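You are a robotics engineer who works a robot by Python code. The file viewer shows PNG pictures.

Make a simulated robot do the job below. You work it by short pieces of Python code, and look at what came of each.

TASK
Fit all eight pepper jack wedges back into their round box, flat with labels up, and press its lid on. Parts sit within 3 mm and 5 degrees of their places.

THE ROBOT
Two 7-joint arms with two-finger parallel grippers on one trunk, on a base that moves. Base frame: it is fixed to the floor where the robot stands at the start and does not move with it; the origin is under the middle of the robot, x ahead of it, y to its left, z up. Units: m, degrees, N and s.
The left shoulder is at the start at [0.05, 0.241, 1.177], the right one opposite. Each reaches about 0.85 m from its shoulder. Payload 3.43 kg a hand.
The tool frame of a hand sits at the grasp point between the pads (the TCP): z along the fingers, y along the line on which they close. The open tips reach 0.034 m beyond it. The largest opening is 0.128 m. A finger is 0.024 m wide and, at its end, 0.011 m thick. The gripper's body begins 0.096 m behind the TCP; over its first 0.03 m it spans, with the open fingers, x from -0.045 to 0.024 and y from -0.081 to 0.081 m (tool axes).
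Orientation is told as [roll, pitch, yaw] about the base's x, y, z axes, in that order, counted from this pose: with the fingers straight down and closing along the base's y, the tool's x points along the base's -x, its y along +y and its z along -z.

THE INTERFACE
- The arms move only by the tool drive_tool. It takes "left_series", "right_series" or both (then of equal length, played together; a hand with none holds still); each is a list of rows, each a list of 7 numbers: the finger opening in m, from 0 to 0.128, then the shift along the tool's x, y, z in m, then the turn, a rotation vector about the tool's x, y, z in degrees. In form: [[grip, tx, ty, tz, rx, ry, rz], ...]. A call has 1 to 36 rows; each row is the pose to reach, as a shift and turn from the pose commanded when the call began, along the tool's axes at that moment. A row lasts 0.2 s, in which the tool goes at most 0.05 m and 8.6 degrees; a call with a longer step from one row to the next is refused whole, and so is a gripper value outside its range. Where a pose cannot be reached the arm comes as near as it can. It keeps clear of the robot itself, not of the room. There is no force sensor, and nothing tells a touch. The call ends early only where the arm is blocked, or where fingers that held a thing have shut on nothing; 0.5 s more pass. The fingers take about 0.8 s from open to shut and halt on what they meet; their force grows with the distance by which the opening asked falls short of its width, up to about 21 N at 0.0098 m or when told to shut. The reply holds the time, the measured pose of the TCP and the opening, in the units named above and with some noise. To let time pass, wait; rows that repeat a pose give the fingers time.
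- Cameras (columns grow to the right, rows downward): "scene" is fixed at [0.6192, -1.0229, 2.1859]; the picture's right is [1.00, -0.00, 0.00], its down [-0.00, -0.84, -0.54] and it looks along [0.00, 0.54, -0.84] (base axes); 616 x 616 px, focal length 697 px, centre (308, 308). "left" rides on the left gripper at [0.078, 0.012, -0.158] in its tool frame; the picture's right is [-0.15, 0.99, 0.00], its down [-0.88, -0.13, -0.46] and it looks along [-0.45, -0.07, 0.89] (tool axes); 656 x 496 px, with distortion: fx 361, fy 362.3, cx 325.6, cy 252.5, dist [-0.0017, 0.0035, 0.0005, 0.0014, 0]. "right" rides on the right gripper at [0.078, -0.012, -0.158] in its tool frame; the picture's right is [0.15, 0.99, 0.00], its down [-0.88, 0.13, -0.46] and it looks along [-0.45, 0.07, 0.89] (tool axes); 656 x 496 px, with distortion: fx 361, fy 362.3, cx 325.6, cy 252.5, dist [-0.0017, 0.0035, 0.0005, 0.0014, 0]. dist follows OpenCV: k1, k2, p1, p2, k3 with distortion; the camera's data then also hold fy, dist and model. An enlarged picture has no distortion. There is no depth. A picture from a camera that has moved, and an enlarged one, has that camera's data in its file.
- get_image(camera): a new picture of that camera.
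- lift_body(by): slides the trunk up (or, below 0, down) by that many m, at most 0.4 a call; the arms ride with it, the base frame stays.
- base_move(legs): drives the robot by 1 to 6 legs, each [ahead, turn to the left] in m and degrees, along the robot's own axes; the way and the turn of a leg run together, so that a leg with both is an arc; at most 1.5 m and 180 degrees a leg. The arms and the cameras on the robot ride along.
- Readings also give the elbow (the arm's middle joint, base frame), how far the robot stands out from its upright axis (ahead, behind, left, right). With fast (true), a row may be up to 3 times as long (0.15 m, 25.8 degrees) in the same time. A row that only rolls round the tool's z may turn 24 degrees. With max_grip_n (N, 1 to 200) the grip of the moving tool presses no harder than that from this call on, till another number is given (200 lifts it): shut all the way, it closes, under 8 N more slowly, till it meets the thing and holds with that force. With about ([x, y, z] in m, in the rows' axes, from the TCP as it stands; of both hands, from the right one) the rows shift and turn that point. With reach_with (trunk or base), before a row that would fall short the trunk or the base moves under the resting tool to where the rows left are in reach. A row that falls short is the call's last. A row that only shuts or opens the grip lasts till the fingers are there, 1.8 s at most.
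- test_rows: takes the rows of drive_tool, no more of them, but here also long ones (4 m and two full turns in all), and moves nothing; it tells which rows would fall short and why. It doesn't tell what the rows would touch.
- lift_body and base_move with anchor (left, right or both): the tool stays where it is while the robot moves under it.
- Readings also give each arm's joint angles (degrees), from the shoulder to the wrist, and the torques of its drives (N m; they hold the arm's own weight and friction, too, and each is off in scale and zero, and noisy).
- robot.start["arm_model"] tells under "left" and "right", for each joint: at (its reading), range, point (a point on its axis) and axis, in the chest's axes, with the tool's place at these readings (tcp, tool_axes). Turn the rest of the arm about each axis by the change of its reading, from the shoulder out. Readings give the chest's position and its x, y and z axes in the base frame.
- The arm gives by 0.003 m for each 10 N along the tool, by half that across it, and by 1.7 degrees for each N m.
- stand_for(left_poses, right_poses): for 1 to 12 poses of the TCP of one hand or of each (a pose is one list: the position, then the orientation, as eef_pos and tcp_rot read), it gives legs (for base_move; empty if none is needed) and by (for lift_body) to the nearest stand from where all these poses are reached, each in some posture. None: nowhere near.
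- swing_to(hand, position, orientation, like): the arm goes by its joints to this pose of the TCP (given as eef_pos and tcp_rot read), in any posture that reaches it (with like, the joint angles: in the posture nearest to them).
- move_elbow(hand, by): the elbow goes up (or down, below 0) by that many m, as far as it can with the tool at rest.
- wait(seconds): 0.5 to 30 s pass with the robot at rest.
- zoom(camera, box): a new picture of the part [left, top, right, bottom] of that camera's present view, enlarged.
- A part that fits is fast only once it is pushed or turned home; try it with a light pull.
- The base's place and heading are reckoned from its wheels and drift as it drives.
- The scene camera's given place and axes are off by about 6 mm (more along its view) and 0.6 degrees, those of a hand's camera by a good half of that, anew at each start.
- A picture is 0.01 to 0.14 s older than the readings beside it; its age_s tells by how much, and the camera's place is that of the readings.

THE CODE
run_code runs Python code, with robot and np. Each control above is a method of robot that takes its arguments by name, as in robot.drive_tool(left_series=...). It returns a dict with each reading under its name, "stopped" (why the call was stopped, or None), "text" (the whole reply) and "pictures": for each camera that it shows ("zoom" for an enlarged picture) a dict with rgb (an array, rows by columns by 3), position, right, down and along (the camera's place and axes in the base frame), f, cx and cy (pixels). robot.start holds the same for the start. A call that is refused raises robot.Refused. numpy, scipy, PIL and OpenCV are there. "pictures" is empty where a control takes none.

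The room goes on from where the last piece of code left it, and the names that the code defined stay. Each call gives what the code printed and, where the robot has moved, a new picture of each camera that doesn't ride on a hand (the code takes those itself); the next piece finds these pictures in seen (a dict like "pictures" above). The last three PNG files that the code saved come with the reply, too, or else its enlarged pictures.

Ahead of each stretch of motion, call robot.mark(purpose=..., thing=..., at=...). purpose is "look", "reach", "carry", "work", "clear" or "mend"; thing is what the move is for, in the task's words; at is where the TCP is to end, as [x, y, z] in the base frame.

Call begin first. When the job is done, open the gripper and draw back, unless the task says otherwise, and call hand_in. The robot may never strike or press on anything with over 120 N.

Request:
begin()

```text
The code runs in /workdir/runs/start0.
time: 0.0
left_eef_pos: [0.3437, 0.1436, 1.1151]
left_tcp_rot: [0.0, -0.1, -0.1]
left_width: 0.1278
left_joint angles: [112.1, 40.4, -80.0, 116.4, 116.5, -103.3, 80.7]
left_joint torques: [10.26, -0.55, 5.68, -2.36, 0.05, -0.21, -0.15]
left_elbow: [0.281, 0.4252, 1.2742]
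right_eef_pos: [0.3228, -0.1869, 1.1144]
right_tcp_rot: [0.0, 0.0, 0.1]
right_width: 0.1282
right_joint angles: [97.0, 45.8, -60.8, 122.8, -65.5, 115.2, -96.1]
right_joint torques: [10.14, 0.11, 4.79, -2.04, -0.05, -0.07, -0.03]
right_elbow: [0.277, -0.449, 1.2138]
trunk travel left (down, up): [-0.348, 0.053]
robot x, y, heading: [0.0008, 0.0017, -0.1]
stands out: [0.389, 0.28, 0.49, 0.52]
chest position: [0.0014, 0.0002, 1.1765]
chest axes: [[1.0, 0.0, 0.0], [0.0, 1.0, 0.0], [0.0, 0.0, 1.0]]
at 0 s; pictures: scene
```

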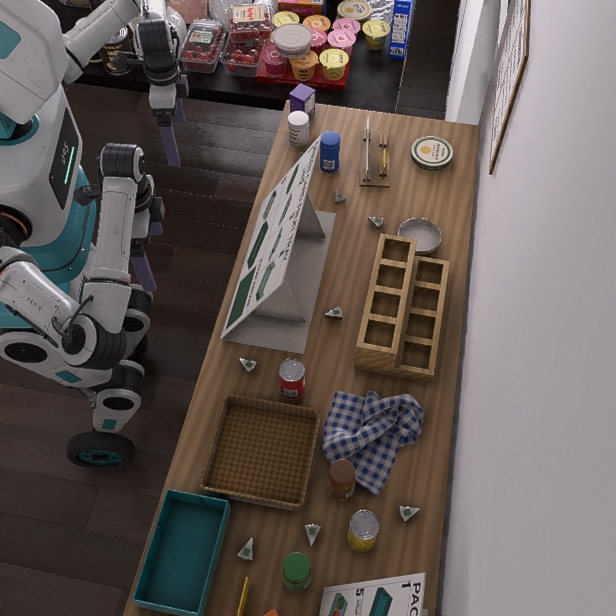

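```python
from PIL import Image
import cv2
print(robot.start.keys())
print(robot.start['arm_model'])
print({k:v for k,v in robot.start['pictures']['scene'].items() if k!='rgb'})
def save(p,name): Image.fromarray(p['rgb']).save(name)
def zoom(cam,box,name=None):
    r=robot.zoom(camera=cam,box=box)
    p=r['pictures']['zoom']
    if name: save(p,name)
    return p
z1=zoom('scene',[280,80,480,280],'z1.png')
z2=zoom('scene',[200,230,470,500],'z2.png')
z3=zoom('scene',[200,386,430,616],'z3.png')
print({k:v for k,v in z1.items() if k!='rgb'},z1['rgb'].shape)
```

```text
dict_keys(['stopped', 'text', 'time', 'left_eef_pos', 'left_tcp_rot', 'left_width', 'left_joint angles', 'left_joint torques', 'left_elbow', 'right_eef_pos', 'right_tcp_rot', 'right_width', 'right_joint angles', 'right_joint torques', 'right_elbow', 'trunk travel left (down, up)', 'robot x, y, heading', 'stands out', 'chest position', 'chest axes', 'pictures', 'arm_model'])
{'left': {'at': [112.06, 40.36, -80.03, 116.42, 116.51, -103.34, 80.72], 'range': [[-66.0, 170.0], [-23.0, 147.0], [-147.0, 147.0], [2.0, 144.0], [-164.0, 164.0], [-115.0, 115.0], [-172.0, 172.0]], 'point': [[0.05, 0.1768, 0.0], [0.05, 0.2412, 0.0], [0.1157, 0.3014, 0.0266], [0.2795, 0.4269, 0.0967], [0.3119, 0.3396, 0.1276], [0.3439, 0.1437, 0.1747], [0.3439, 0.1437, 0.1197]], 'axis': [[0.0, -1.0, 0.0], [-0.3756, 0.0, 0.9268], [-0.7062, -0.6476, -0.2862], [0.4738, -0.1319, -0.8707], [-0.157, 0.9602, -0.2309], [-0.9869, -0.1613, 0.0001], [0.0001, 0.0002, 1.0]], 'slides': [False, False, False, False, False, False, False], 'tcp': [0.3438, 0.1437, -0.0613], 'tool_axes': [[-1.0, 0.0001, 0.0001], [0.0001, 1.0, -0.0002], [-0.0001, -0.0002, -1.0]]}, 'right': {'at': [96.97, 45.79, -60.77, 122.83, -65.52, 115.16, -96.14], 'range': [[-66.0, 170.0],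 [-23.0, 147.0], [-147.0, 147.0], [2.0, 144.0], [-164.0, 164.0], [-115.0, 115.0], [-172.0, 172.0]], 'point': [[0.05, -0.1767, 0.0], [0.05, -0.2411, 0.0], [0.1144, -0.3078, 0.0079], [0.2758, -0.4512, 0.0375], [0.3028, -0.3702, 0.0858], [0.3225, -0.1866, 0.1725], [0.3225, -0.1866, 0.1175]], 'axis': [[0.0, -1.0, 0.0], [0.1214, 0.0, -0.9926], [0.6922, -0.7167, 0.0846], [-0.4533, -0.3405, 0.8237], [0.0967, 0.8999, 0.4252], [-0.9943, 0.1068, 0.0], [0.0, 0.0, -1.0]], 'slides': [False, False, False, False, False, False, False], 'tcp': [0.3225, -0.1866, -0.0635], 'tool_axes': [[-1.0, -0.0001, 0.0], [-0.0001, 1.0, 0.0], [0.0, 0.0, -1.0]]}}
{'position': array([ 0.6192, -1.0229,  2.1859]), 'right': array([ 1.   , -0.004,  0.   ]), 'down': array([-0.0033, -0.841 , -0.541 ]), 'along': array([ 0.0021,  0.541 , -0.841 ]), 'f': 696.6, 'cx': 308.0, 'cy': 308.0, 'age_s': 0.084}
{'position': array([ 0.6192, -1.0229,  2.1859]), 'right': array([ 1.   , -0.004,  0.   ]), 'down': array([-0.0033, -0.841 , -0.541 ]), 'along': array([ 0.0021,  0.541 , -0.841 ]), 'f': 2145.6, 'cx': 86.2, 'cy': 702.2, 'age_s': 0.084} (616, 616, 3)
at 0 s; pictures: z1.png, z2.png, z3.png
```

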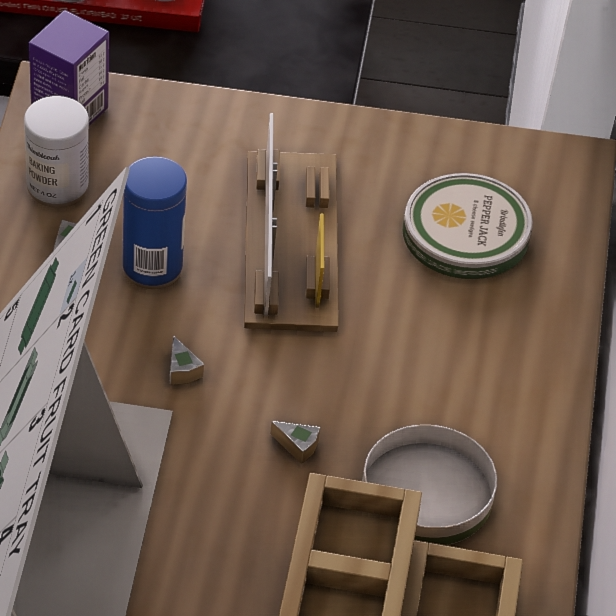

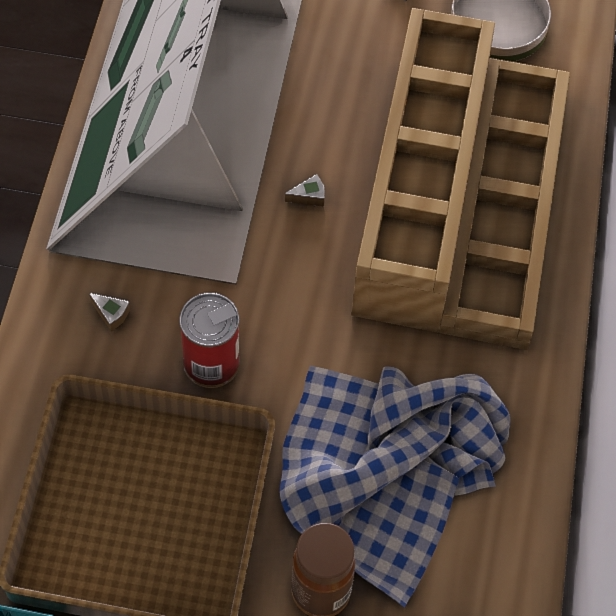

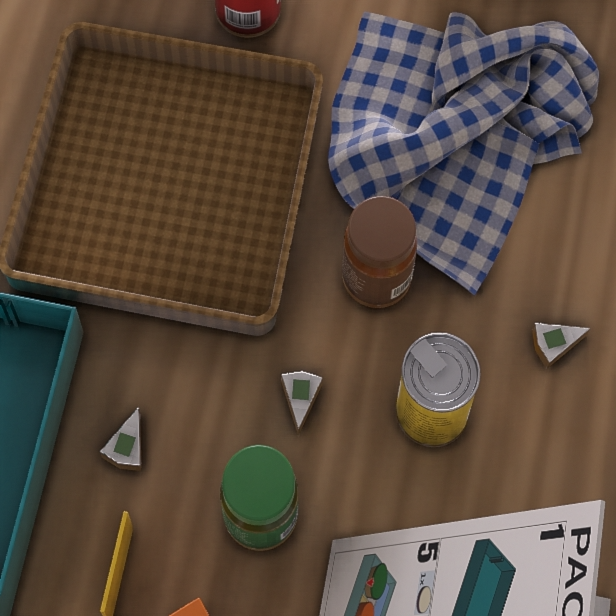

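```python
def img(cam,name=None):
    r=robot.get_image(camera=cam)
    p=r['pictures'][cam]
    if name: save(p,name)
    return p
L0=img('left','L0.png'); R0=img('right','R0.png')
S0=robot.start['pictures']['scene']
z4=zoom('scene',[270,110,370,210],'z4.png')
r=robot.get_image(camera='left'); print(r['text']); print({k:v for k,v in L0.items() if k!='rgb'})
print([m for m in dir(robot) if not m.startswith('_')])
```

```text
taken
{'position': array([0.2666, 0.1558, 1.2735]), 'right': array([ 1.465e-01,  9.892e-01, -2.000e-04]), 'down': array([ 0.8802, -0.1302,  0.4564]), 'along': array([ 0.4514, -0.067 , -0.8898]), 'f': 361.0, 'cx': 325.6, 'cy': 252.5, 'fy': 362.3, 'dist': array([-0.0017,  0.0035,  0.0005,  0.0014,  0.    ]), 'model': 'radial', 'age_s': 0.022}
['Refused', 'start']
at 0 s; pictures: L0.png, R0.png, z4.png
```

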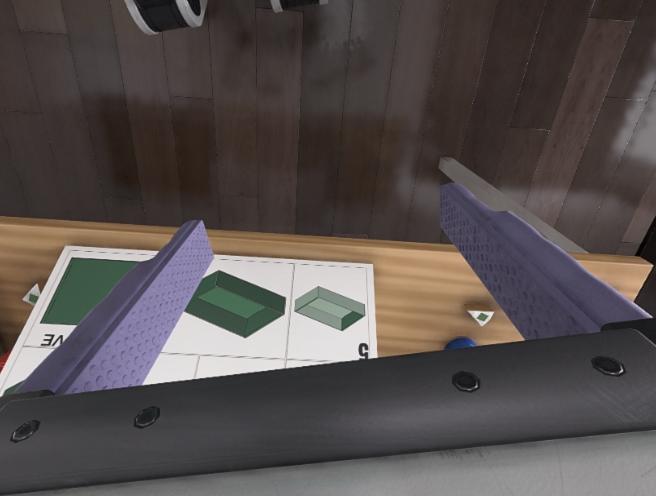

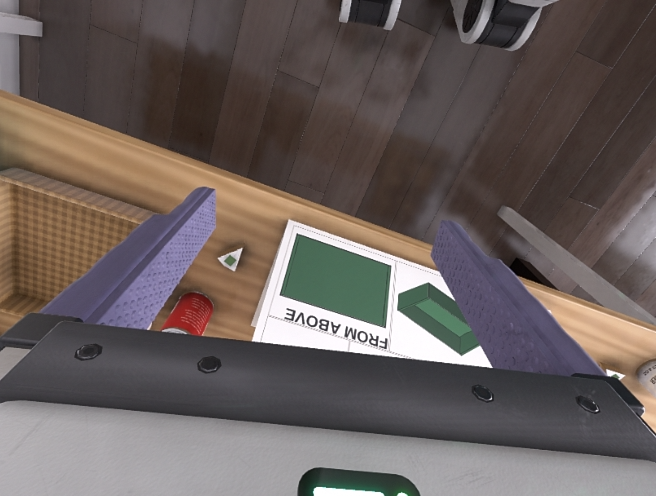

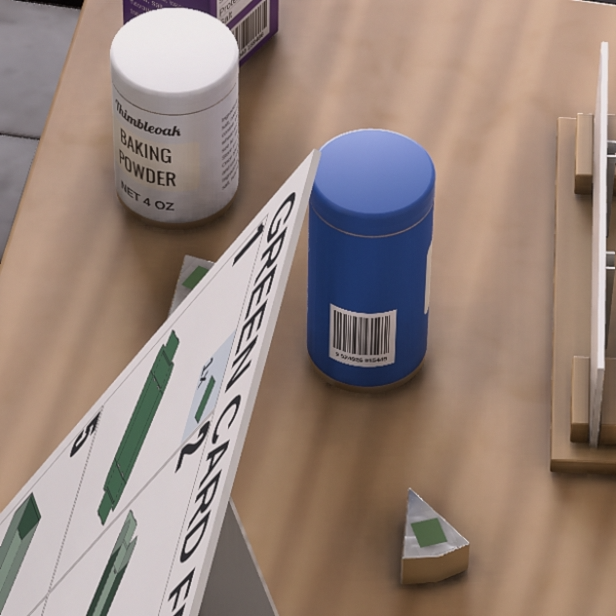

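```python
from scipy.spatial.transform import Rotation as Rot
np.set_printoptions(precision=4,suppress=True)
def camR(p):
    M=np.stack([p['right'],p['down'],p['along']],1)
    U,_,Vt=np.linalg.svd(M); return U@Vt
def ray(p,uv):
    fx=p['f']; fy=p.get('fy',fx)
    if p.get('dist') is not None:
        K=np.array([[fx,0,p['cx']],[0,fy,p['cy']],[0,0,1]])
        x,y=cv2.undistortPoints(np.array([[uv]],float),K,np.array(p['dist']))[0,0]
    else: x=(uv[0]-p['cx'])/fx; y=(uv[1]-p['cy'])/fy
    d=camR(p)@np.array([x,y,1]); return np.array(p['position']),d/np.linalg.norm(d)
def onz(p,uv,z):
    o,d=ray(p,uv); return o+d*(z-o[2])/d[2]
def proj(p,X):
    X=np.atleast_2d(X); c=(X-p['position'])@camR(p)
    x=c[:,0]/c[:,2]; y=c[:,1]/c[:,2]
    if p.get('dist') is not None:
        k1,k2,p1,p2,k3=p['dist']; r2=x*x+y*y; g=1+k1*r2+k2*r2**2+k3*r2**3
        x,y=x*g+2*p1*x*y+p2*(r2+2*x*x), y*g+p1*(r2+2*y*y)+2*p2*x*y
    return np.stack([p['f']*x+p['cx'],p.get('fy',p['f'])*y+p['cy']],1)
def tri(*obs):
    A=np.zeros((3,3));b=np.zeros(3);rs=[ray(p,uv) for p,uv in obs]
    for o,d in rs:
        P=np.eye(3)-np.outer(d,d);A+=P;b+=P@o
    X=np.linalg.solve(A,b)
    return X,[round(float(np.linalg.norm(np.cross(X-o,d))),4) for o,d in rs]
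za=zoom('scene',[208,315,308,415],'za.png')
zb=zoom('right',[190,200,320,330],'zb.png')
zc=zoom('left',[430,270,530,370],'zc.png')
print(zb['rgb'].shape,{k:v for k,v in zb.items() if k!='rgb'})
```

```text
(502, 656, 3) {'position': array([ 0.2445, -0.198 ,  1.2712]), 'right': array([-0.147 ,  0.9891,  0.0003]), 'down': array([0.8808, 0.1307, 0.455 ]), 'along': array([ 0.45  ,  0.0672, -0.8905]), 'f': 1397.1, 'cx': 601.7, 'cy': 202.6, 'age_s': 0.037}
at 0 s; pictures: za.png, zb.png, zc.png
```

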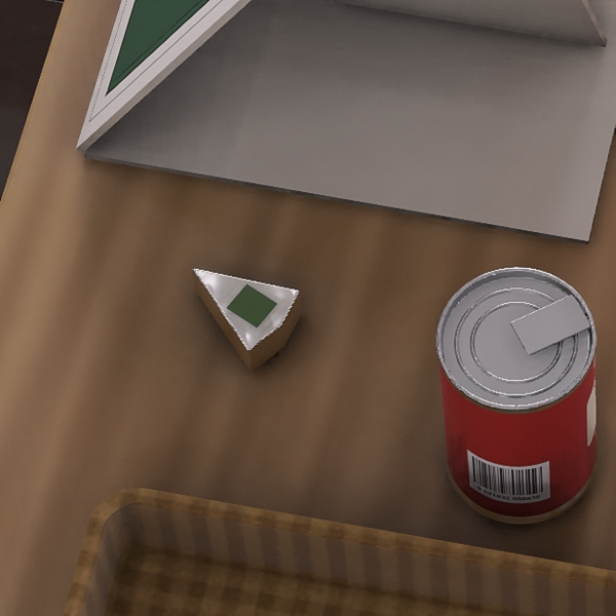

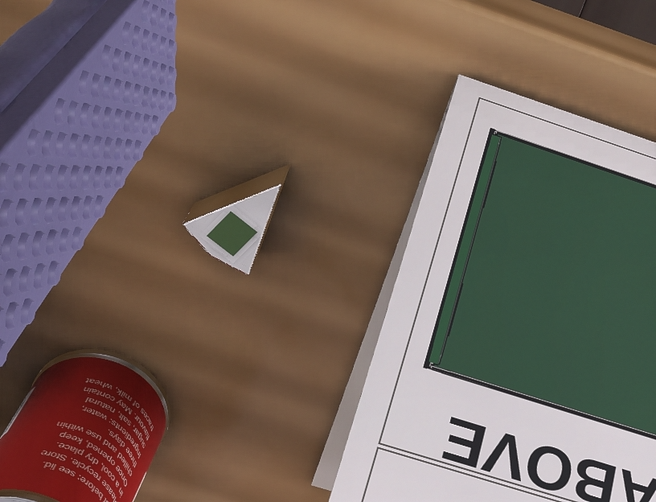

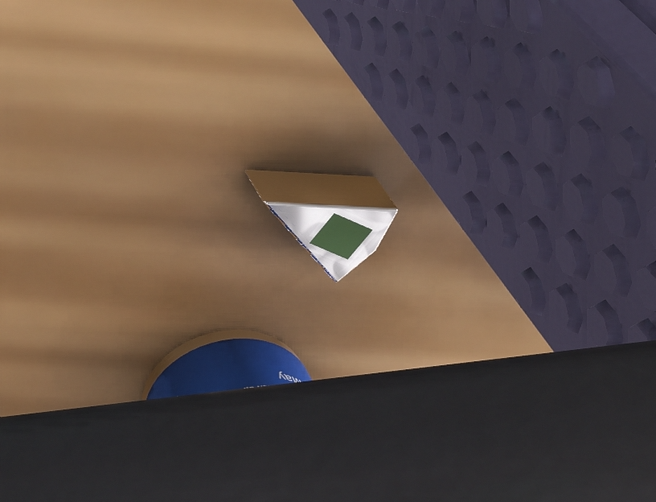

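```python
for a,b in [((193,269),(282,184)),((299,291),(249,274)),((249,350),(184,222)),((252,305),(231.5,234)),((77,148),(459,74))]:
    print(tri((za,a),(zb,b)))
print(tri((z4,(185,256)),(zc,(398,209))))
print(tri((L0,(66,246)),(R0,(289,220))), tri((L0,(66,246)),(za,(77,148))))
print(tri((L0,(32,297)),(zb,(231.5,234))))
```

```text
(array([ 0.4732, -0.2797,  0.8296]), [0.0043, 0.0043])
(array([ 0.5113, -0.2896,  0.8307]), [0.0039, 0.0039])
(array([ 0.4942, -0.3132,  0.8297]), [0.0035, 0.0035])
(array([ 0.4949, -0.296 ,  0.832 ]), [0.0038, 0.0038])
(array([ 0.4269, -0.223 ,  0.8191]), [0.0045, 0.0045])
(array([0.6062, 0.3436, 0.8477]), [0.007, 0.007])
(array([ 0.4242, -0.2189,  0.8406]), [0.0012, 0.0012]) (array([ 0.4276, -0.2309,  0.8281]), [0.0026, 0.0026])
(array([ 0.4854, -0.2886,  0.8566]), [0.0011, 0.0011])
at 0 s; pictures: none, as the robot has not moved
```

```python
ZT=0.82
def ortho(p,z,x0,x1,y0,y1,res,grid=None):
    xs=np.arange(x0,x1,res); ys=np.arange(y1,y0,-res)
    X,Y=np.meshgrid(xs,ys); P=np.stack([X.ravel(),Y.ravel(),np.full(X.size,z)],1)
    uv=proj(p,P).astype(np.float32)
    im=cv2.remap(p['rgb'],uv[:,0].reshape(X.shape),uv[:,1].reshape(X.shape),cv2.INTER_CUBIC)
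    if grid:
        for gx in np.arange(np.ceil(x0/grid)*grid,x1,grid):
            c=int((gx-x0)/res); cv2.line(im,(c,0),(c,im.shape[0]),(255,255,0),1); cv2.putText(im,'%.2f'%gx,(c+2,12),0,0.4,(0,255,255),1)
        for gy in np.arange(np.ceil(y0/grid)*grid,y1,grid):
            c=int((y1-gy)/res); cv2.line(im,(0,c),(im.shape[1],c),(255,255,0),1); cv2.putText(im,'%.2f'%gy,(2,c-2),0,0.4,(0,255,255),1)
    return im
Image.fromarray(ortho(S0,ZT,0.0,1.25,-0.8,0.65,0.0014,0.1)).save('map.png')
W={'A':(301.5,156),'B':(339.3,196.5),'C':(377.5,221),'D':(336,312),'E':(249,364.5),'F':(407,512.5),'G':(312.5,531.5),'H':(247,551.5)}
for k,v in W.items(): print(k,onz(S0,v,ZT+0.017))
print('box',onz(z1,(430,476),ZT+0.022),onz(z1,(364,476),ZT+0.022),onz(z1,(497,476),ZT+0.022))
print('lid',onz(z1,(468,218),ZT+0.018))
print('table',[onz(S0,u,ZT) for u in [(287,100),(478,125),(124,612),(440,612)]])
z5=zoom('scene',[380,110,480,210],'z5.png');z6=zoom('scene',[360,190,460,290],'z6.png')
```

```text
A [0.6071 0.329  0.837 ]
B [0.7043 0.1848 0.837 ]
C [0.7976 0.1031 0.837 ]
D [ 0.6868 -0.1663  0.837 ]
E [ 0.4929 -0.3017  0.837 ]
F [ 0.8125 -0.6269  0.837 ]
G [ 0.6292 -0.6624  0.837 ]
H [ 0.5058 -0.699   0.837 ]
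box [0.8981 0.0554 0.842 ] [0.8454 0.0556 0.842 ] [0.9517 0.0552 0.842 ]
lid [0.9582 0.3459 0.838 ]
table [array([0.5649, 0.5697, 0.82  ]), array([1.102 , 0.4643, 0.82  ]), array([ 0.2851, -0.8009,  0.82  ]), array([ 0.8604, -0.8032,  0.82  ])]
at 0 s; pictures: map.png, z5.png, z6.png
```

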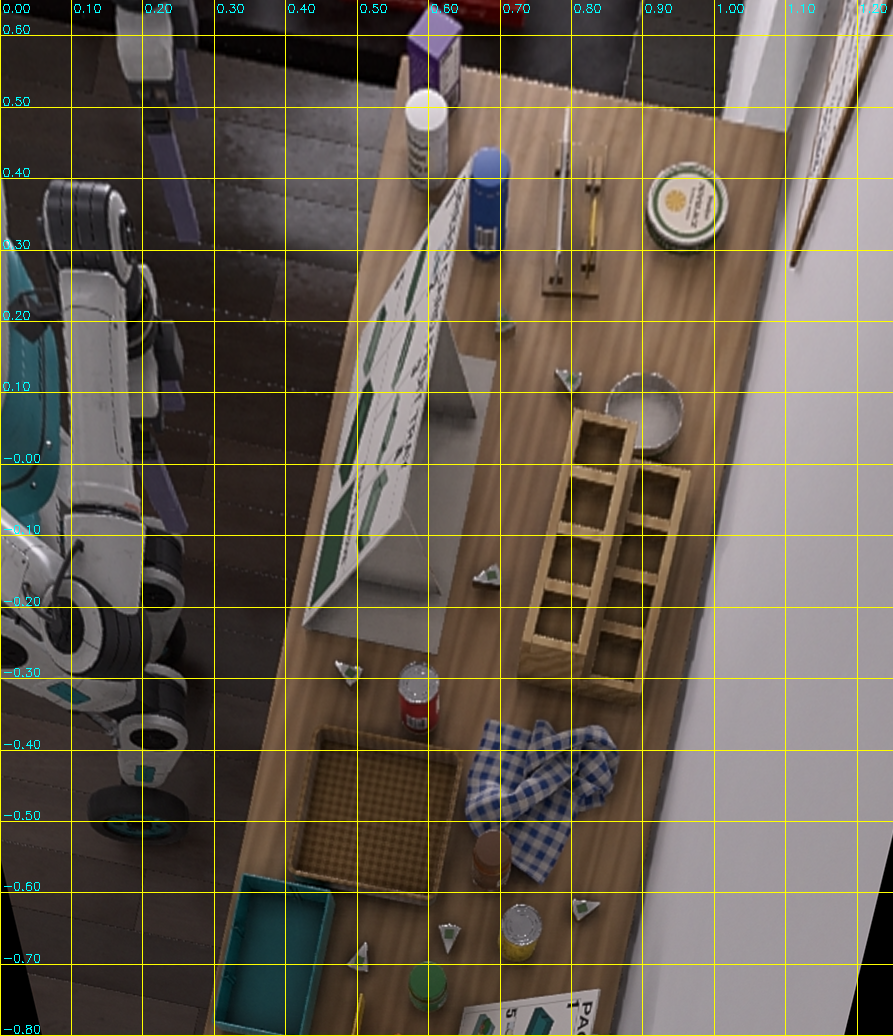

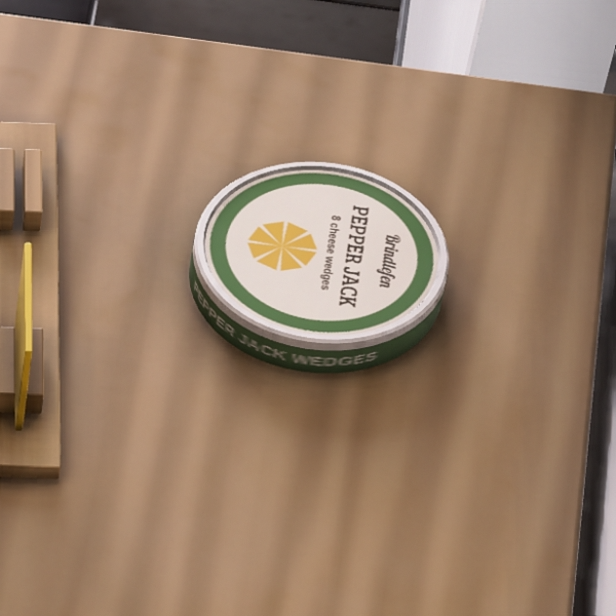

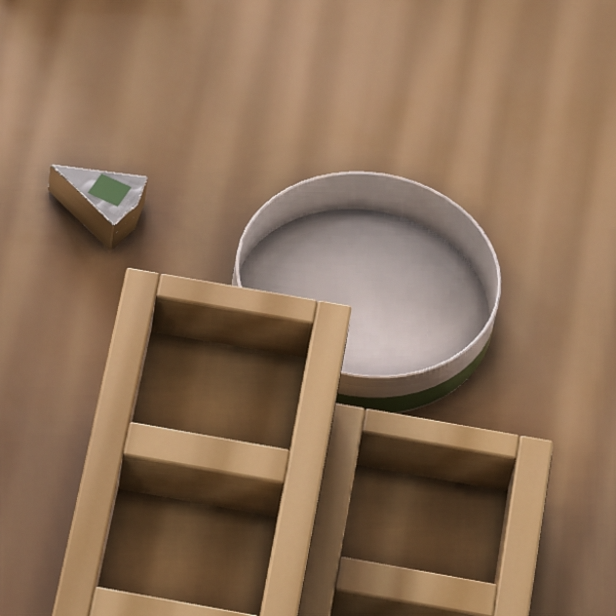

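```python
for nm,kw in [('L box',dict(left_poses=[[0.898,0.055,0.87,0,0,0]])),('R box',dict(right_poses=[[0.898,0.055,0.87,0,0,0]])),
              ('R box+F',dict(right_poses=[[0.898,0.055,0.87,0,0,0],[0.81,-0.627,0.87,0,0,0]])),
              ('L box+lid',dict(left_poses=[[0.93,0.055,0.87,0,0,0],[0.958,0.346,0.87,0,0,0]])),
              ('tilt',dict(left_poses=[[0.898,0.055,0.87,0,-25,0],[0.958,0.346,0.87,0,-25,0]],right_poses=[[0.898,0.055,0.87,0,-25,20],[0.81,-0.627,0.87,0,-25,-30]]))]:
    try: print(nm,robot.stand_for(**kw)['text'])
    except Exception as e: print(nm,e)
z=zoom('scene',[0,0,300,300],'a.png');z=zoom('scene',[0,220,280,500],'b.png');z=zoom('right',[300,0,656,300],'c.png')
```

```text
L box legs: [[0.0, -14.0], [0.3092, 0.0], [0.0, -1.0]]
by: 0.0
R box legs: [[0.0, 36.9], [0.375, 0.0], [0.0, -21.9]]
by: 0.0
R box+F legs: [[0.0, -33.7], [0.2704, 0.0], [0.0, 93.7]]
by: -0.2
L box+lid legs: [[0.0, 33.7], [0.2704, 0.0], [0.0, -93.7]]
by: -0.1
tilt legs: [[0.0, 14.0], [0.3092, 0.0], [0.0, -14.0]]
by: 0.0
at 0 s; pictures: scene, a.png, b.png, c.png
```

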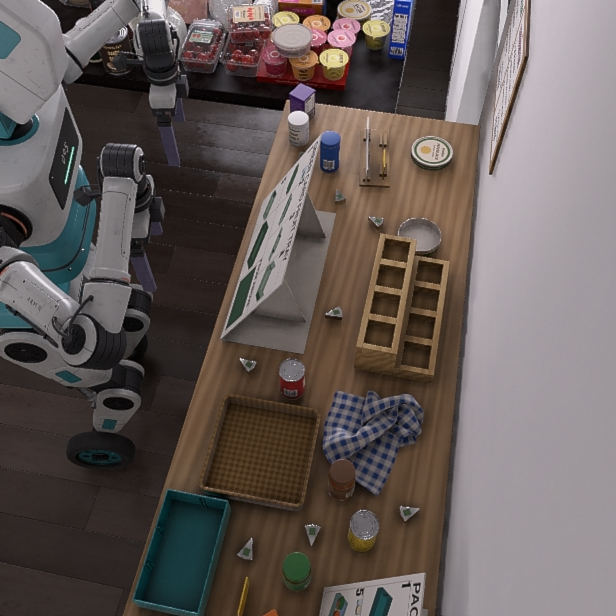

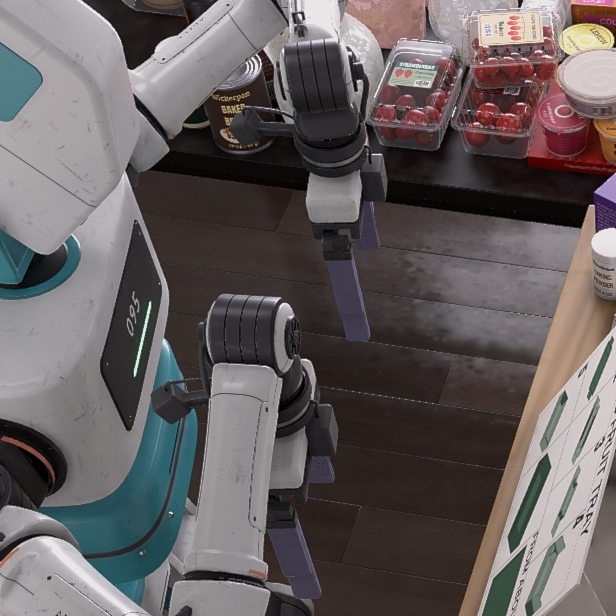

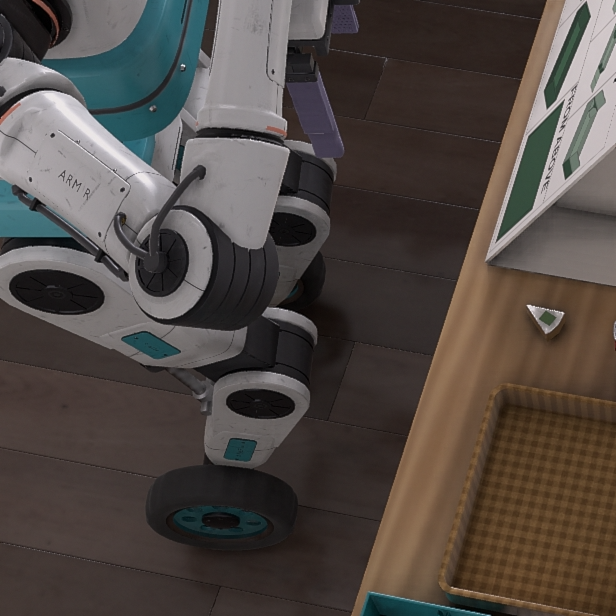

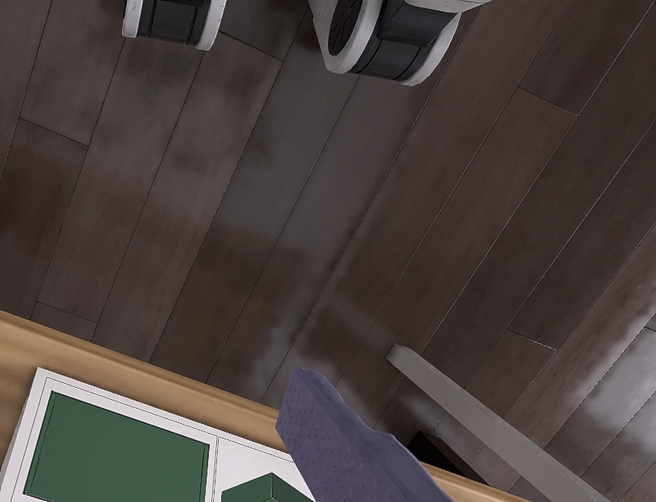

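```python
za1=zoom('scene',[0,0,300,300]); zb1=zoom('scene',[0,220,280,500])
def symm(p,uvL,uvR):
    o,d=ray(p,uvL); o2,d2=ray(p,uvR); m=np.array([1,-1,1]); o=o*m; d=d*m
    t=np.linalg.lstsq(np.stack([d,-d2],1),o2-o,rcond=None)[0]
    return o2+t[1]*d2, np.linalg.norm(o+t[0]*d-o2-t[1]*d2)
print('screen',symm(za1,(137,220),(100,370)),symm(za1,(167,290),(128,432)))
print('knee',symm(zb1,(333,165),(308,388)))
c1=zoom('scene',[210,260,320,370],'a.png'); c2=zoom('scene',[255,120,365,230],'b.png'); c3=zoom('scene',[90,130,260,300],'c.png')
for h in ['left','right']:
    t=np.array(robot.start[h+'_eef_pos'])
    print(h,proj(c3,np.array([t+[sx*0.012,-0.075,-0.034] for sx in(-1,1)])))
```

```text
screen (array([ 0.1302, -0.1006,  1.2041]), np.float64(0.0026158963259832997)) (array([ 0.1292, -0.0986,  1.1146]), np.float64(0.004153764756730104))
knee (array([ 0.1504, -0.1707,  0.4051]), np.float64(0.008124832640491207))
left [[304.9896 114.4064]
 [344.8866 114.2913]]
right [[203.6341 568.0096]
 [248.8391 567.862 ]]
at 0 s; pictures: a.png, b.png, c.png
```

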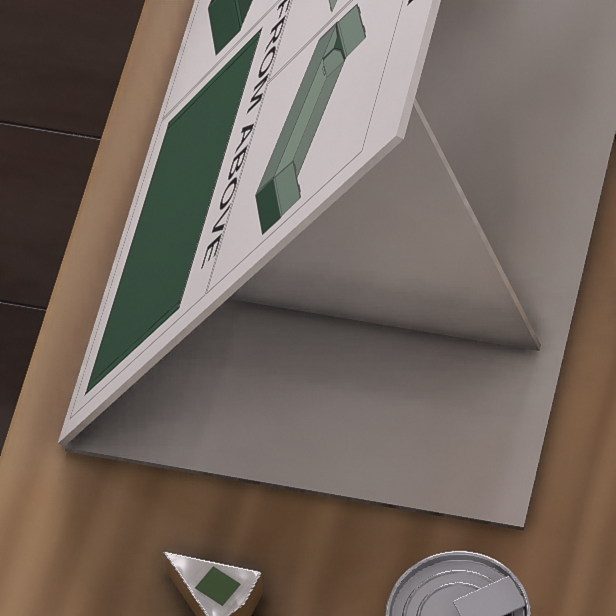

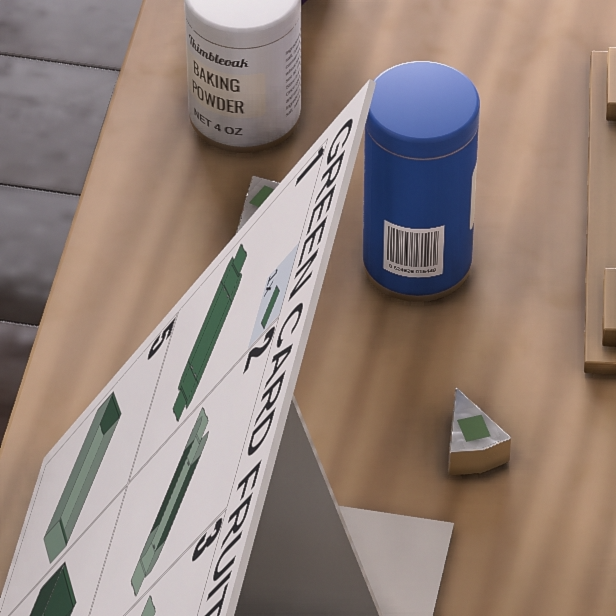

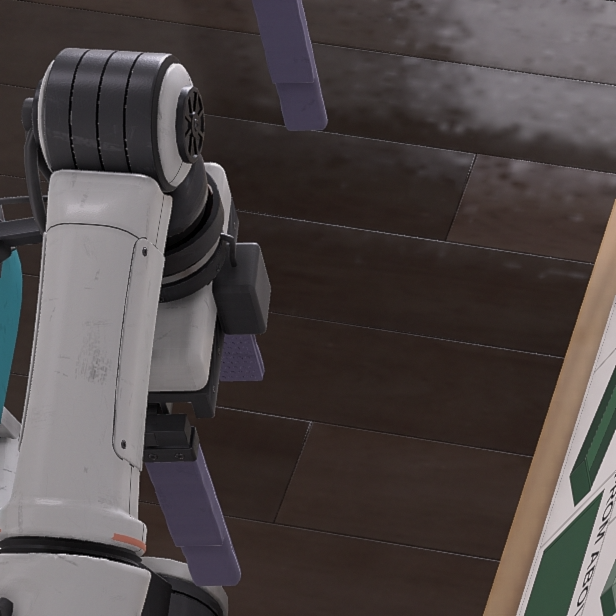

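```python
from scipy.optimize import least_squares
def adj(p,x):
    # x: rotation (rad, camera axes), shift (camera axes)
    R=camR(p); q=dict(p); R2=R@Rot.from_rotvec(x[:3]).as_matrix()
    q['position']=np.array(p['position'])+R@x[3:6]; q['right'],q['down'],q['along']=R2.T
    return q
tl=np.array([0.3438,0.1437,1.1151]); tr=np.array([0.3228,-0.1869,1.1140])
known=[('s',c3,(308,131),tl+[0,-0.075,-0.034]),('s',c3,(217,585),tr+[0,-0.075,-0.034]),('s',c3,(264,380),tr+[0.012,0.064,-0.034])]
pts=[[('s',za,(193,269)),('r',zb,(282,184))],[('s',za,(299,291)),('r',zb,(249,274))],[('s',za,(249,350)),('r',zb,(184,222))],
     [('s',za,(252,305)),('r',zb,(231.5,234)),('l',L0,(32,297))],[('s',za,(77,148)),('r',zb,(459,74)),('l',L0,(66,246))],
     [('s',z4,(185,256)),('l',zc,(398,209))],[('s',c2,(44,459)),('l',L0,(373,264))],[('s',z1,(22,61)),('l',L0,(653,266))]]
idx={'s':0,'r':6,'l':12}
def res(x):
    r=[]
    for c,p,uv,X in known: r+=list((proj(adj(p,x[idx[c]:idx[c]+6]),X)[0]-uv)/p['f']/0.001)
    for i,o in enumerate(pts):
        X=x[18+3*i:21+3*i]
        for c,p,uv in o: r+=list((proj(adj(p,x[idx[c]:idx[c]+6]),X)[0]-uv)/(1.0 if p['f']<1000 else 2))
    r+=list(x[:6]/[.008,.008,.008,.005,.005,.01])+list(x[6:18]/([.005]*3+[.003,.003,.005]+[.005]*3+[.003,.003,.005]))
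    return np.array(r)
x0=np.r_[np.zeros(18),np.concatenate([tri(*[(p,uv) for c,p,uv in o])[0] for o in pts])]
s=least_squares(res,x0,x_scale=0.01); print(s.cost,s.x[:18].reshape(3,6)); print(s.x[18:].reshape(-1,3))
XS=s.x[:6]; sc=lambda p:adj(p,XS)
```

```text
6.122419349682709 [[ 0.0033  0.0047  0.0135 -0.0011 -0.0004 -0.0031]
 [-0.0019 -0.0026  0.0003 -0.0016  0.0014 -0.0019]
 [ 0.0022  0.005  -0.0038  0.0007 -0.001   0.0051]]
[[ 0.4754 -0.2791  0.8379]
 [ 0.5134 -0.2891  0.8383]
 [ 0.496  -0.3125  0.8378]
 [ 0.4966 -0.2956  0.8404]
 [ 0.4299 -0.2224  0.8279]
 [ 0.6166  0.3562  0.8374]
 [ 0.5185  0.1883  0.8257]
 [ 0.5814  0.5814  0.821 ]]
at 0 s; pictures: none, as the robot has not moved
```

```python
ZT=0.822
a=onz(sc(c1),(68,449),ZT); b=onz(sc(c1),(524,527),ZT); c=onz(sc(c2),(453,523),ZT)
print(a,b,c,np.degrees(np.arctan2(*(b-a)[[1,0]])),np.degrees(np.arctan2(*(c-b)[[1,0]])))
e=[onz(sc(S0),u,ZT) for u in [(287,100),(478,125),(124,612),(440,612)]]; print(e,np.degrees(np.arctan2(*(e[0]-e[2])[[1,0]])))
TH=np.radians(-12.0); N=np.array([np.cos(TH),np.sin(TH),0]); T=np.array([-np.sin(TH),np.cos(TH),0])
uv=lambda P:np.array([P@N,P@T,P[2]])
print('table',[uv(x) for x in e])
def onplane(p,px,P0,n):
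    o,d=ray(p,px); return o+d*((P0-o)@n)/(d@n)
n=(c-b)/np.linalg.norm(c-b)
t1=onplane(sc(c1),(402,138),a,n); t2=onplane(sc(c2),(372,80),c,n); print('card',uv(a),uv(b),uv(c),'top',t1,t2,uv(t1),uv(t2))
def height(p,pb,pt):
    B=onz(p,pb,ZT); o,d=ray(p,pt); t=((B-o)[:2]@d[:2])/(d[:2]@d[:2]); return B,o+t*d
B,Tp=height(sc(z2),(353,314),(359,277)); print('org',uv(B),uv(Tp)); zo=Tp[2]
print([uv(onz(sc(z2),q,zo)) for q in [(447,290),(411,8),(494,20)]])
B,Tp=height(sc(z2),(527,349),(532,333)); print('org2',uv(B),uv(Tp),uv(onz(sc(z2),(568,71),Tp[2])))
CYL={}
for nm,p,pb,pt,pc,pe in [('red',z2,(212,388),(210,346),(210,319),(240,319)),('brown',z3,(378,307),(382,264),(382,230),(417,230)),('yel',z3,(433,447),(440,411),(441,372),(480,372)),('green',z3,(261,551),(259,521),(259,483),(297,483)),('blue',z4,(370,392),(374,220),(374,175),(436,175)),('white',z4,(180,227),(175,92),(174,50),(238,50))]:
    B,Tp=height(sc(p),pb,pt); C=onz(sc(p),pc,Tp[2]); r=np.linalg.norm(onz(sc(p),pe,Tp[2])-C); CYL[nm]=(C,r); print(nm,C,uv(C),round(r,3))
print('rack',[uv(onz(sc(z1),q,ZT)) for q in [(245,330),(338,333),(335,160),(247,158)]])
print('white piece',height(sc(z1),(266,318),(271,222)), 'yellow', height(sc(z1),(319,305),(323,268)))
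print('card2',[uv(onz(sc(z3),q,1.08)) for q in [(333,542),(603,501)]])
ww={'B':(z4,(410,487),(402,559),(469,546)),'C':(z6,(51,165),(113,224),(147,177)),'D':(z2,(285,193),(325,196),(317,174)),'E':(za,(193,269),(249,350),(299,291)),
    'F':(z3,(590,328),(535,322),(550,361)),'G':(z3,(299,429),(322,375),(281,374)),'H':(z3,(139,407),(101,454),(140,465))}
WP={}
for k,(p,a_,b_,c_) in ww.items():
    A,B,C=[onz(sc(p),q,ZT+0.016) for q in (a_,b_,c_)]; d=(B+C)/2-A
    WP[k]=(A,np.degrees(np.arctan2(d[1],d[0]))); print(k,A,uv(A),round(WP[k][1],1),np.linalg.norm(B-A).round(4),np.linalg.norm(C-A).round(4),np.linalg.norm(C-B).round(4))
A,B,C=[onz(adj(zc,s.x[12:18]),q,ZT+0.016) for q in ((265,203),(398,209),(338,282))]; d=(B+C)/2-A; WP['A']=(A,np.degrees(np.arctan2(d[1],d[0]))); print('A',WP['A'],uv(A),np.linalg.norm(B-A).round(4),np.linalg.norm(C-A).round(4),np.linalg.norm(C-B).round(4))
BOX=onz(sc(z6),(367,275),ZT+0.024); LID=onz(sc(z5),(322,251),ZT+0.018); print(BOX,uv(BOX),LID,uv(LID))
z=zoom('scene',[200,496,440,616],'a.png'); z=zoom('scene',[330,100,430,200],'b.png')
```

```text
[ 0.4328 -0.2219  0.822 ] [ 0.6171 -0.2617  0.822 ] [0.7059 0.1487 0.822 ] -12.176914810760003 77.79739062950672
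[array([0.5812, 0.5809, 0.822 ]), array([1.1185, 0.4652, 0.822 ]), array([ 0.2819, -0.7926,  0.822 ]), array([ 0.8579, -0.8032,  0.822 ])] 77.70752200218863
table [array([0.4477, 0.689 , 0.822 ]), array([0.9973, 0.6875, 0.822 ]), array([ 0.4405, -0.7167,  0.822 ]), array([ 1.0061, -0.6073,  0.822 ])]
card [ 0.4694 -0.1271  0.822 ] [ 0.658  -0.1277  0.822 ] [0.6595 0.2922 0.822 ] top [ 0.5774 -0.2532  1.0832] [0.6657 0.1574 1.0839] [ 0.6174 -0.1276  1.0832] [0.6184 0.2923 1.0839]
org [ 0.7759 -0.1398  0.822 ] [ 0.7776 -0.1397  0.8955]
[array([ 0.8598, -0.138 ,  0.8955]), array([0.7818, 0.1877, 0.8955]), array([0.8683, 0.1881, 0.8955])]
org2 [ 0.9453 -0.1458  0.822 ] [ 0.9452 -0.1458  0.8551] [0.9531 0.1681 0.8551]
red [ 0.5928 -0.3469  0.9091] [ 0.652  -0.2161  0.9091] 0.027
brown [ 0.6872 -0.5703  0.9178] [ 0.7907 -0.415   0.9178] 0.025
yel [ 0.7226 -0.67    0.9173] [ 0.8461 -0.5051  0.9173] 0.026
green [ 0.599  -0.7399  0.9181] [ 0.7398 -0.5992  0.9181] 0.025
blue [0.696  0.314  0.9229] [0.6155 0.4519 0.9229] 0.026
white [0.6133 0.4159 0.9009] [0.5134 0.5343 0.9009] 0.028
rack [array([0.7055, 0.3928, 0.822 ]), array([0.7839, 0.4043, 0.822 ]), array([0.7544, 0.6129, 0.822 ]), array([0.6756, 0.6006, 0.822 ])]
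white piece (array([0.7905, 0.251 , 0.822 ]), array([0.7871, 0.2515, 0.9343])) yellow (array([0.8372, 0.2651, 0.822 ]), array([0.8366, 0.2652, 0.8666]))
card2 [array([ 0.7968, -0.6575,  1.08  ]), array([ 0.9434, -0.6067,  1.08  ])]
B [0.7098 0.2174 0.838 ] [0.6491 0.3603 0.838 ] -76.0 0.0404 0.0408 0.029
C [0.7861 0.1221 0.838 ] [0.7435 0.2828 0.838 ] -32.1 0.0392 0.0395 0.0291
D [ 0.6676 -0.1679  0.838 ] [ 0.6879 -0.0254  0.838 ] 13.7 0.0403 0.0399 0.0274
E [ 0.4752 -0.2793  0.838 ] [ 0.5229 -0.1744  0.838 ] -35.8 0.0392 0.0394 0.029
F [ 0.8393 -0.6183  0.838 ] [ 0.9495 -0.4303  0.838 ] -165.6 0.0399 0.039 0.0296
G [ 0.6264 -0.6859  0.838 ] [ 0.7553 -0.5407  0.838 ] 86.1 0.0413 0.0406 0.0294
H [ 0.513  -0.6685  0.838 ] [ 0.6408 -0.5473  0.838 ] -108.6 0.041 0.0399 0.0287
A (array([0.6085, 0.3176, 0.838 ]), np.float64(56.75631169008652)) [0.5292 0.4372 0.838 ] 0.0391 0.0393 0.0292
[0.9076 0.0555 0.846 ] [0.8763 0.243  0.846 ] [0.9735 0.3487 0.84  ] [0.8798 0.5435 0.84  ]
at 0 s; pictures: a.png, b.png
```

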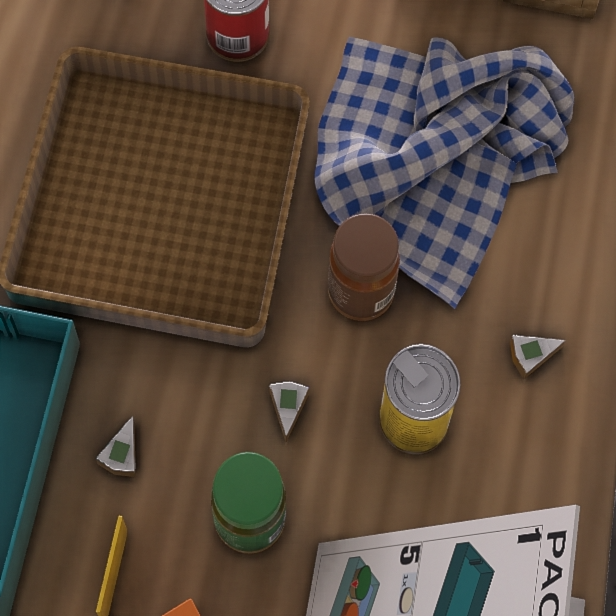

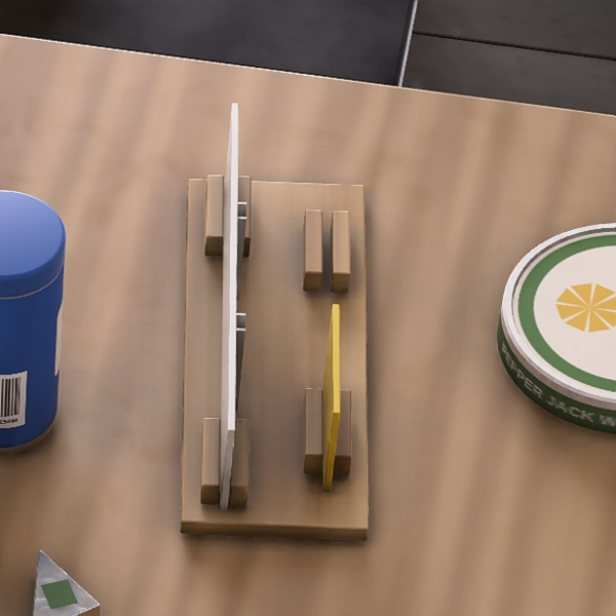

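```python
AM=robot.start['arm_model']
def rodr(a,t):
    K=np.array([[0,-a[2],a[1]],[a[2],0,-a[0]],[-a[1],a[0],0]]); return np.eye(3)+np.sin(t)*K+(1-np.cos(t))*K@K
for h in AM:
    AM[h]['ax']=np.array(AM[h]['axis'])/np.linalg.norm(AM[h]['axis'],axis=1)[:,None]; AM[h]['pt']=np.array(AM[h]['point']); AM[h]['rg']=np.array(AM[h]['range'])
def fk(h,q):
    m=AM[h]; R=np.eye(3); t=np.zeros(3); P=[];A=[]
    for i in range(7):
        P.append(R@m['pt'][i]+t); A.append(R@m['ax'][i])
        Ri=rodr(m['ax'][i],np.radians(q[i]-m['at'][i])); t=t+R@(m['pt'][i]-Ri@m['pt'][i]); R=R@Ri
    return R@np.array(m['tcp'])+t, R@np.array(m['tool_axes']).T, np.array(P), np.array(A)
R0T=np.diag([-1.,1,-1])
def Rt(yaw,pitch=0,roll=0): return Rot.from_euler('xyz',[roll,pitch,yaw],degrees=True).as_matrix()@R0T
def Rz(a): return rodr([0,0,1],np.radians(a))
def ik(h,p,R,q0,it=60):
    q=np.array(q0,float); rg=AM[h]['rg']
    for _ in range(it):
        t,Rc,P,A=fk(h,q); e=np.r_[p-t,0.3*Rot.from_matrix(R@Rc.T).as_rotvec()]
        if np.linalg.norm(e)<2e-4: break
        J=np.vstack([np.cross(A,t-P).T,0.3*A.T]); free=np.ones(7)
        for _ in range(2):
            Jf=J*free; dq=Jf.T@np.linalg.solve(Jf@Jf.T+1e-4*np.eye(6),e); qn=q+np.degrees(dq)
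            bad=((qn<rg[:,0])&(q<=rg[:,0]+1e-6))|((qn>rg[:,1])&(q>=rg[:,1]-1e-6))
            if not bad.any(): break
            free[bad]=0
        dq=np.degrees(dq); dq*=min(1,15/max(abs(dq).max(),1e-9)); q=np.clip(q+dq,rg[:,0],rg[:,1])
    return q,np.linalg.norm(e)
def fromuv(u,v,z): return N*u+T*v+np.array([0,0,z])
# obstacle point clouds
def grid(f,n,m): return np.array([f(a,b) for a in np.linspace(0,1,n) for b in np.linspace(0,1,m)])
OB={'card':grid(lambda a,b:fromuv(0.467+a*0.152,-0.128+b*0.42,0.825+a*0.26),25,43),
    'card2':grid(lambda a,b:fromuv(0.79+a*0.153,-0.607-b*0.42,0.825+a*0.26),25,22),
    'org':np.vstack([grid(lambda a,b:fromuv(0.777+a*0.085+b*0.006,-0.14+b*0.328,z),9,34) for z in (0.85,0.875,0.897)]+[grid(lambda a,b:fromuv(0.862+a*0.085+b*0.006,-0.14+b*0.32,0.858),9,34)]),
    'rack':grid(lambda a,b:np.array([0.789+a*0.016,0.25+a*0.2,0.83+b*0.11]),21,10),
    'wall':grid(lambda a,b:fromuv(1.01,-0.7+a*1.4,0.83+b*0.5),71,26)}
for k,(C,r) in CYL.items(): OB[k]=grid(lambda a,b:np.array([C[0]+r*np.cos(a*6.283),C[1]+r*np.sin(a*6.283),ZT+b*(C[2]-ZT)]),17,8)
from scipy.spatial import cKDTree
def rebuild():
    global OBP,OBN,KD
    OBP=np.vstack(list(OB.values())); OBN=sum([[k]*len(v) for k,v in OB.items()],[]); KD=cKDTree(OBP)
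rebuild()
def handpts(h,g=0.05):
    S=[([0.078,0.012 if h=='left' else -0.012,-0.165],0.028),([0.04,0,-0.17],0.02),([0,0,-0.18],0.04),([-0.04,0,-0.14],0.025)]
    S+=[([x,y,z],0.016) for x in(-0.03,0.009) for y in(-0.067,-0.03,0,0.03,0.067) for z in(-0.11,-0.14)]
    S+=[([x,s*(g/2+0.006),z],0.007) for s in(-1,1) for x in (-0.006,0.006) for z in np.arange(-0.09,0.03,0.0125)]
    return np.array([a for a,b in S]),np.array([b for a,b in S])
def clear_pts(P,r):
    d,i=KD.query(P); k=np.argmin(d-r); return round(float((d-r)[k]),3),OBN[i[k]]
def clear_hand(h,p,R,g=0.05):
    P,r=handpts(h,g); return clear_pts(P@R.T+p,r)
def clear_arm(S,E,Wr):
    P=[S+(E-S)*a for a in np.linspace(0.3,1,8)]+[E+(Wr-E)*a for a in np.linspace(0.1,1,14)]
    r=np.r_[[0.052]*7,0.065,np.linspace(0.048,0.036,13),0.046]
    return clear_pts(np.array(P),r)
def swivels(h,base,hd,zc,p,R):
    # returns list of (swivel above horizontal, j6, clearance)
    S=np.array([base[0],base[1],zc])+Rz(hd)@AM[h]['pt'][1]; Wr=p-R[:,2]*0.236; d=np.linalg.norm(Wr-S)
    if d>0.607: return d,[]
    a=(0.3107**2-0.3007**2+d*d)/(2*d); rr=np.sqrt(0.3107**2-a*a); e=(Wr-S)/d
    out=np.cross([0,0,1],e)*(1 if h=='left' else -1); out/=np.linalg.norm(out); up=np.cross(e,out)*(1 if h=='left' else -1)
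    o=[]
    for sw in (-30,-15,0,15,30,45,60):
        E=S+a*e+rr*(out*np.cos(np.radians(sw))+up*np.sin(np.radians(sw)))
        o.append((sw,int(np.degrees(np.arccos((Wr-E)@R[:,2]/0.3007))),clear_arm(S,E,Wr)[0]))
    return d,o
def dirv(a): return np.array([np.cos(np.radians(a)),np.sin(np.radians(a)),0])
def gp(k): return np.r_[(WP[k][0]+0.02*dirv(WP[k][1]))[:2],0.865]
def report(h,u,v,rel,zc,keys):
    print('==',h,u,v,rel,zc)
    for k in keys:
        p=gp(k) if k in WP else (np.r_[BOX[:2],0.865] if k=='box' else np.r_[LID[:2],0.86])
        d,o=swivels(h,fromuv(u,v,0),rel-12,zc,p,Rt(0)); print(k,round(d,3),o)
report('right',0.25,0.05,35,1.22,['box','F','G','H','E','D'])
report('left',0.25,0.05,-20,1.22,['box','A','B','C','D','lid'])
report('right',0.27,0.1,20,1.22,['box','F','G','H','E','D'])
report('left',0.27,0.1,-20,1.22,['box','A','B','C','D','lid'])
```

```text
== right 0.25 0.05 35 1.22
box 0.587 [(-30, 86, 0.006), (-15, 82, 0.024), (0, 78, 0.041), (15, 74, 0.056), (30, 70, 0.07), (45, 67, 0.082), (60, 64, 0.088)]
F 0.608 []
G 0.529 [(-30, 93, 0.145), (-15, 86, 0.145), (0, 78, 0.145), (15, 71, 0.145), (30, 63, 0.145), (45, 57, 0.145), (60, 51, 0.145)]
H 0.509 [(-30, 94, 0.154), (-15, 87, 0.154), (0, 78, 0.154), (15, 70, 0.154), (30, 62, 0.154), (45, 54, 0.154), (60, 48, 0.154)]
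E 0.175 [(-30, 101, 0.047), (-15, 91, 0.047), (0, 80, 0.047), (15, 69, 0.047), (30, 58, 0.047), (45, 48, 0.047), (60, 39, 0.047)]
D 0.318 [(-30, 102, 0.006), (-15, 91, 0.021), (0, 79, 0.04), (15, 66, 0.042), (30, 53, 0.042), (45, 40, 0.042), (60, 28, 0.042)]
== left 0.25 0.05 -20 1.22
box 0.511 [(-30, 94, 0.04), (-15, 86, 0.06), (0, 78, 0.08), (15, 70, 0.088), (30, 62, 0.088), (45, 54, 0.088), (60, 48, 0.088)]
A 0.278 [(-30, 103, 0.136), (-15, 91, 0.136), (0, 79, 0.136), (15, 66, 0.136), (30, 53, 0.136), (45, 40, 0.136), (60, 27, 0.136)]
B 0.314 [(-30, 102, 0.02), (-15, 91, 0.02), (0, 79, 0.02), (15, 66, 0.02), (30, 53, 0.02), (45, 40, 0.02), (60, 27, 0.02)]
C 0.401 [(-30, 100, 0.039), (-15, 89, 0.052), (0, 79, 0.064), (15, 67, 0.075), (30, 56, 0.084), (45, 44, 0.092), (60, 34, 0.097)]
D 0.444 [(-30, 98, -0.047), (-15, 88, -0.014), (0, 78, 0.033), (15, 68, 0.042), (30, 58, 0.042), (45, 48, 0.042), (60, 39, 0.042)]
lid 0.588 [(-30, 86, 0.084), (-15, 82, 0.084), (0, 78, 0.084), (15, 74, 0.084), (30, 70, 0.084), (45, 66, 0.084), (60, 64, 0.084)]
== right 0.27 0.1 20 1.22
box 0.605 [(-30, 83, 0.003), (-15, 80, 0.014), (0, 78, 0.024), (15, 76, 0.035), (30, 74, 0.043), (45, 72, 0.051), (60, 71, 0.055)]
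F 0.637 []
G 0.555 [(-30, 90, 0.145), (-15, 85, 0.145), (0, 78, 0.145), (15, 72, 0.145), (30, 66, 0.145), (45, 60, 0.145), (60, 56, 0.145)]
H 0.53 [(-30, 93, 0.154), (-15, 86, 0.154), (0, 78, 0.154), (15, 71, 0.154), (30, 63, 0.154), (45, 57, 0.154), (60, 51, 0.154)]
E 0.199 [(-30, 102, 0.047), (-15, 91, 0.047), (0, 80, 0.047), (15, 68, 0.047), (30, 56, 0.047), (45, 44, 0.047), (60, 33, 0.047)]
D 0.342 [(-30, 101, -0.007), (-15, 90, 0.008), (0, 79, 0.029), (15, 66, 0.042), (30, 54, 0.042), (45, 41, 0.042), (60, 29, 0.042)]
== left 0.27 0.1 -20 1.22
box 0.496 [(-30, 95, 0.066), (-15, 87, 0.084), (0, 78, 0.088), (15, 69, 0.088), (30, 61, 0.088), (45, 53, 0.088), (60, 46, 0.088)]
A 0.233 [(-30, 103, 0.136), (-15, 91, 0.136), (0, 79, 0.136), (15, 67, 0.136), (30, 54, 0.136), (45, 41, 0.136), (60, 28, 0.136)]
B 0.286 [(-30, 103, 0.02), (-15, 91, 0.02), (0, 79, 0.02), (15, 66, 0.02), (30, 53, 0.02), (45, 40, 0.02), (60, 27, 0.02)]
C 0.383 [(-30, 100, 0.059), (-15, 90, 0.07), (0, 79, 0.08), (15, 67, 0.088), (30, 55, 0.095), (45, 43, 0.098), (60, 32, 0.098)]
D 0.463 [(-30, 97, -0.04), (-15, 88, -0.004), (0, 78, 0.037), (15, 69, 0.042), (30, 59, 0.042), (45, 49, 0.042), (60, 41, 0.042)]
lid 0.548 [(-30, 90, 0.084), (-15, 84, 0.084), (0, 78, 0.084), (15, 71, 0.084), (30, 65, 0.084), (45, 59, 0.084), (60, 54, 0.084)]
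at 0 s; pictures: none, as the robot has not moved
```

```python
g1=zoom('scene',[100,10,215,125]); g2=zoom('scene',[60,135,180,255])
def draw_tool(p,tcp,R,name):
    im=p['rgb'].copy(); im=np.clip(255*(im/255.)**0.7,0,255).astype(np.uint8)
    C=np.array([[x,y,z] for z in(-0.096,-0.126) for x,y in[(-0.045,-0.081),(0.024,-0.081),(0.024,0.081),(-0.045,0.081)]])
    q=proj(sc(p),C@R.T+tcp).astype(int)
    for i in range(4):
        for a,b in[(i,(i+1)%4),(4+i,4+(i+1)%4),(i,i+4)]: cv2.line(im,tuple(map(int,q[a])),tuple(map(int,q[b])),(255,0,0),1)
    for z in(-0.096,-0.126,-0.16,-0.2,-0.236):
        cv2.circle(im,tuple(map(int,proj(sc(p),tcp+R@[0,0,z])[0])),3,(0,255,0),-1)
    Image.fromarray(cv2.resize(im,None,fx=1.5,fy=1.5)).save(name)
draw_tool(g1,tl,Rt(0),'a.png'); draw_tool(g2,tr,Rt(0),'b.png')
z=zoom('scene',[0,200,180,380]); Image.fromarray(np.clip(255*(z['rgb']/255.)**0.8,0,255).astype(np.uint8)).save('c.png')
```

```text
at 0 s; pictures: a.png, b.png, c.png
```

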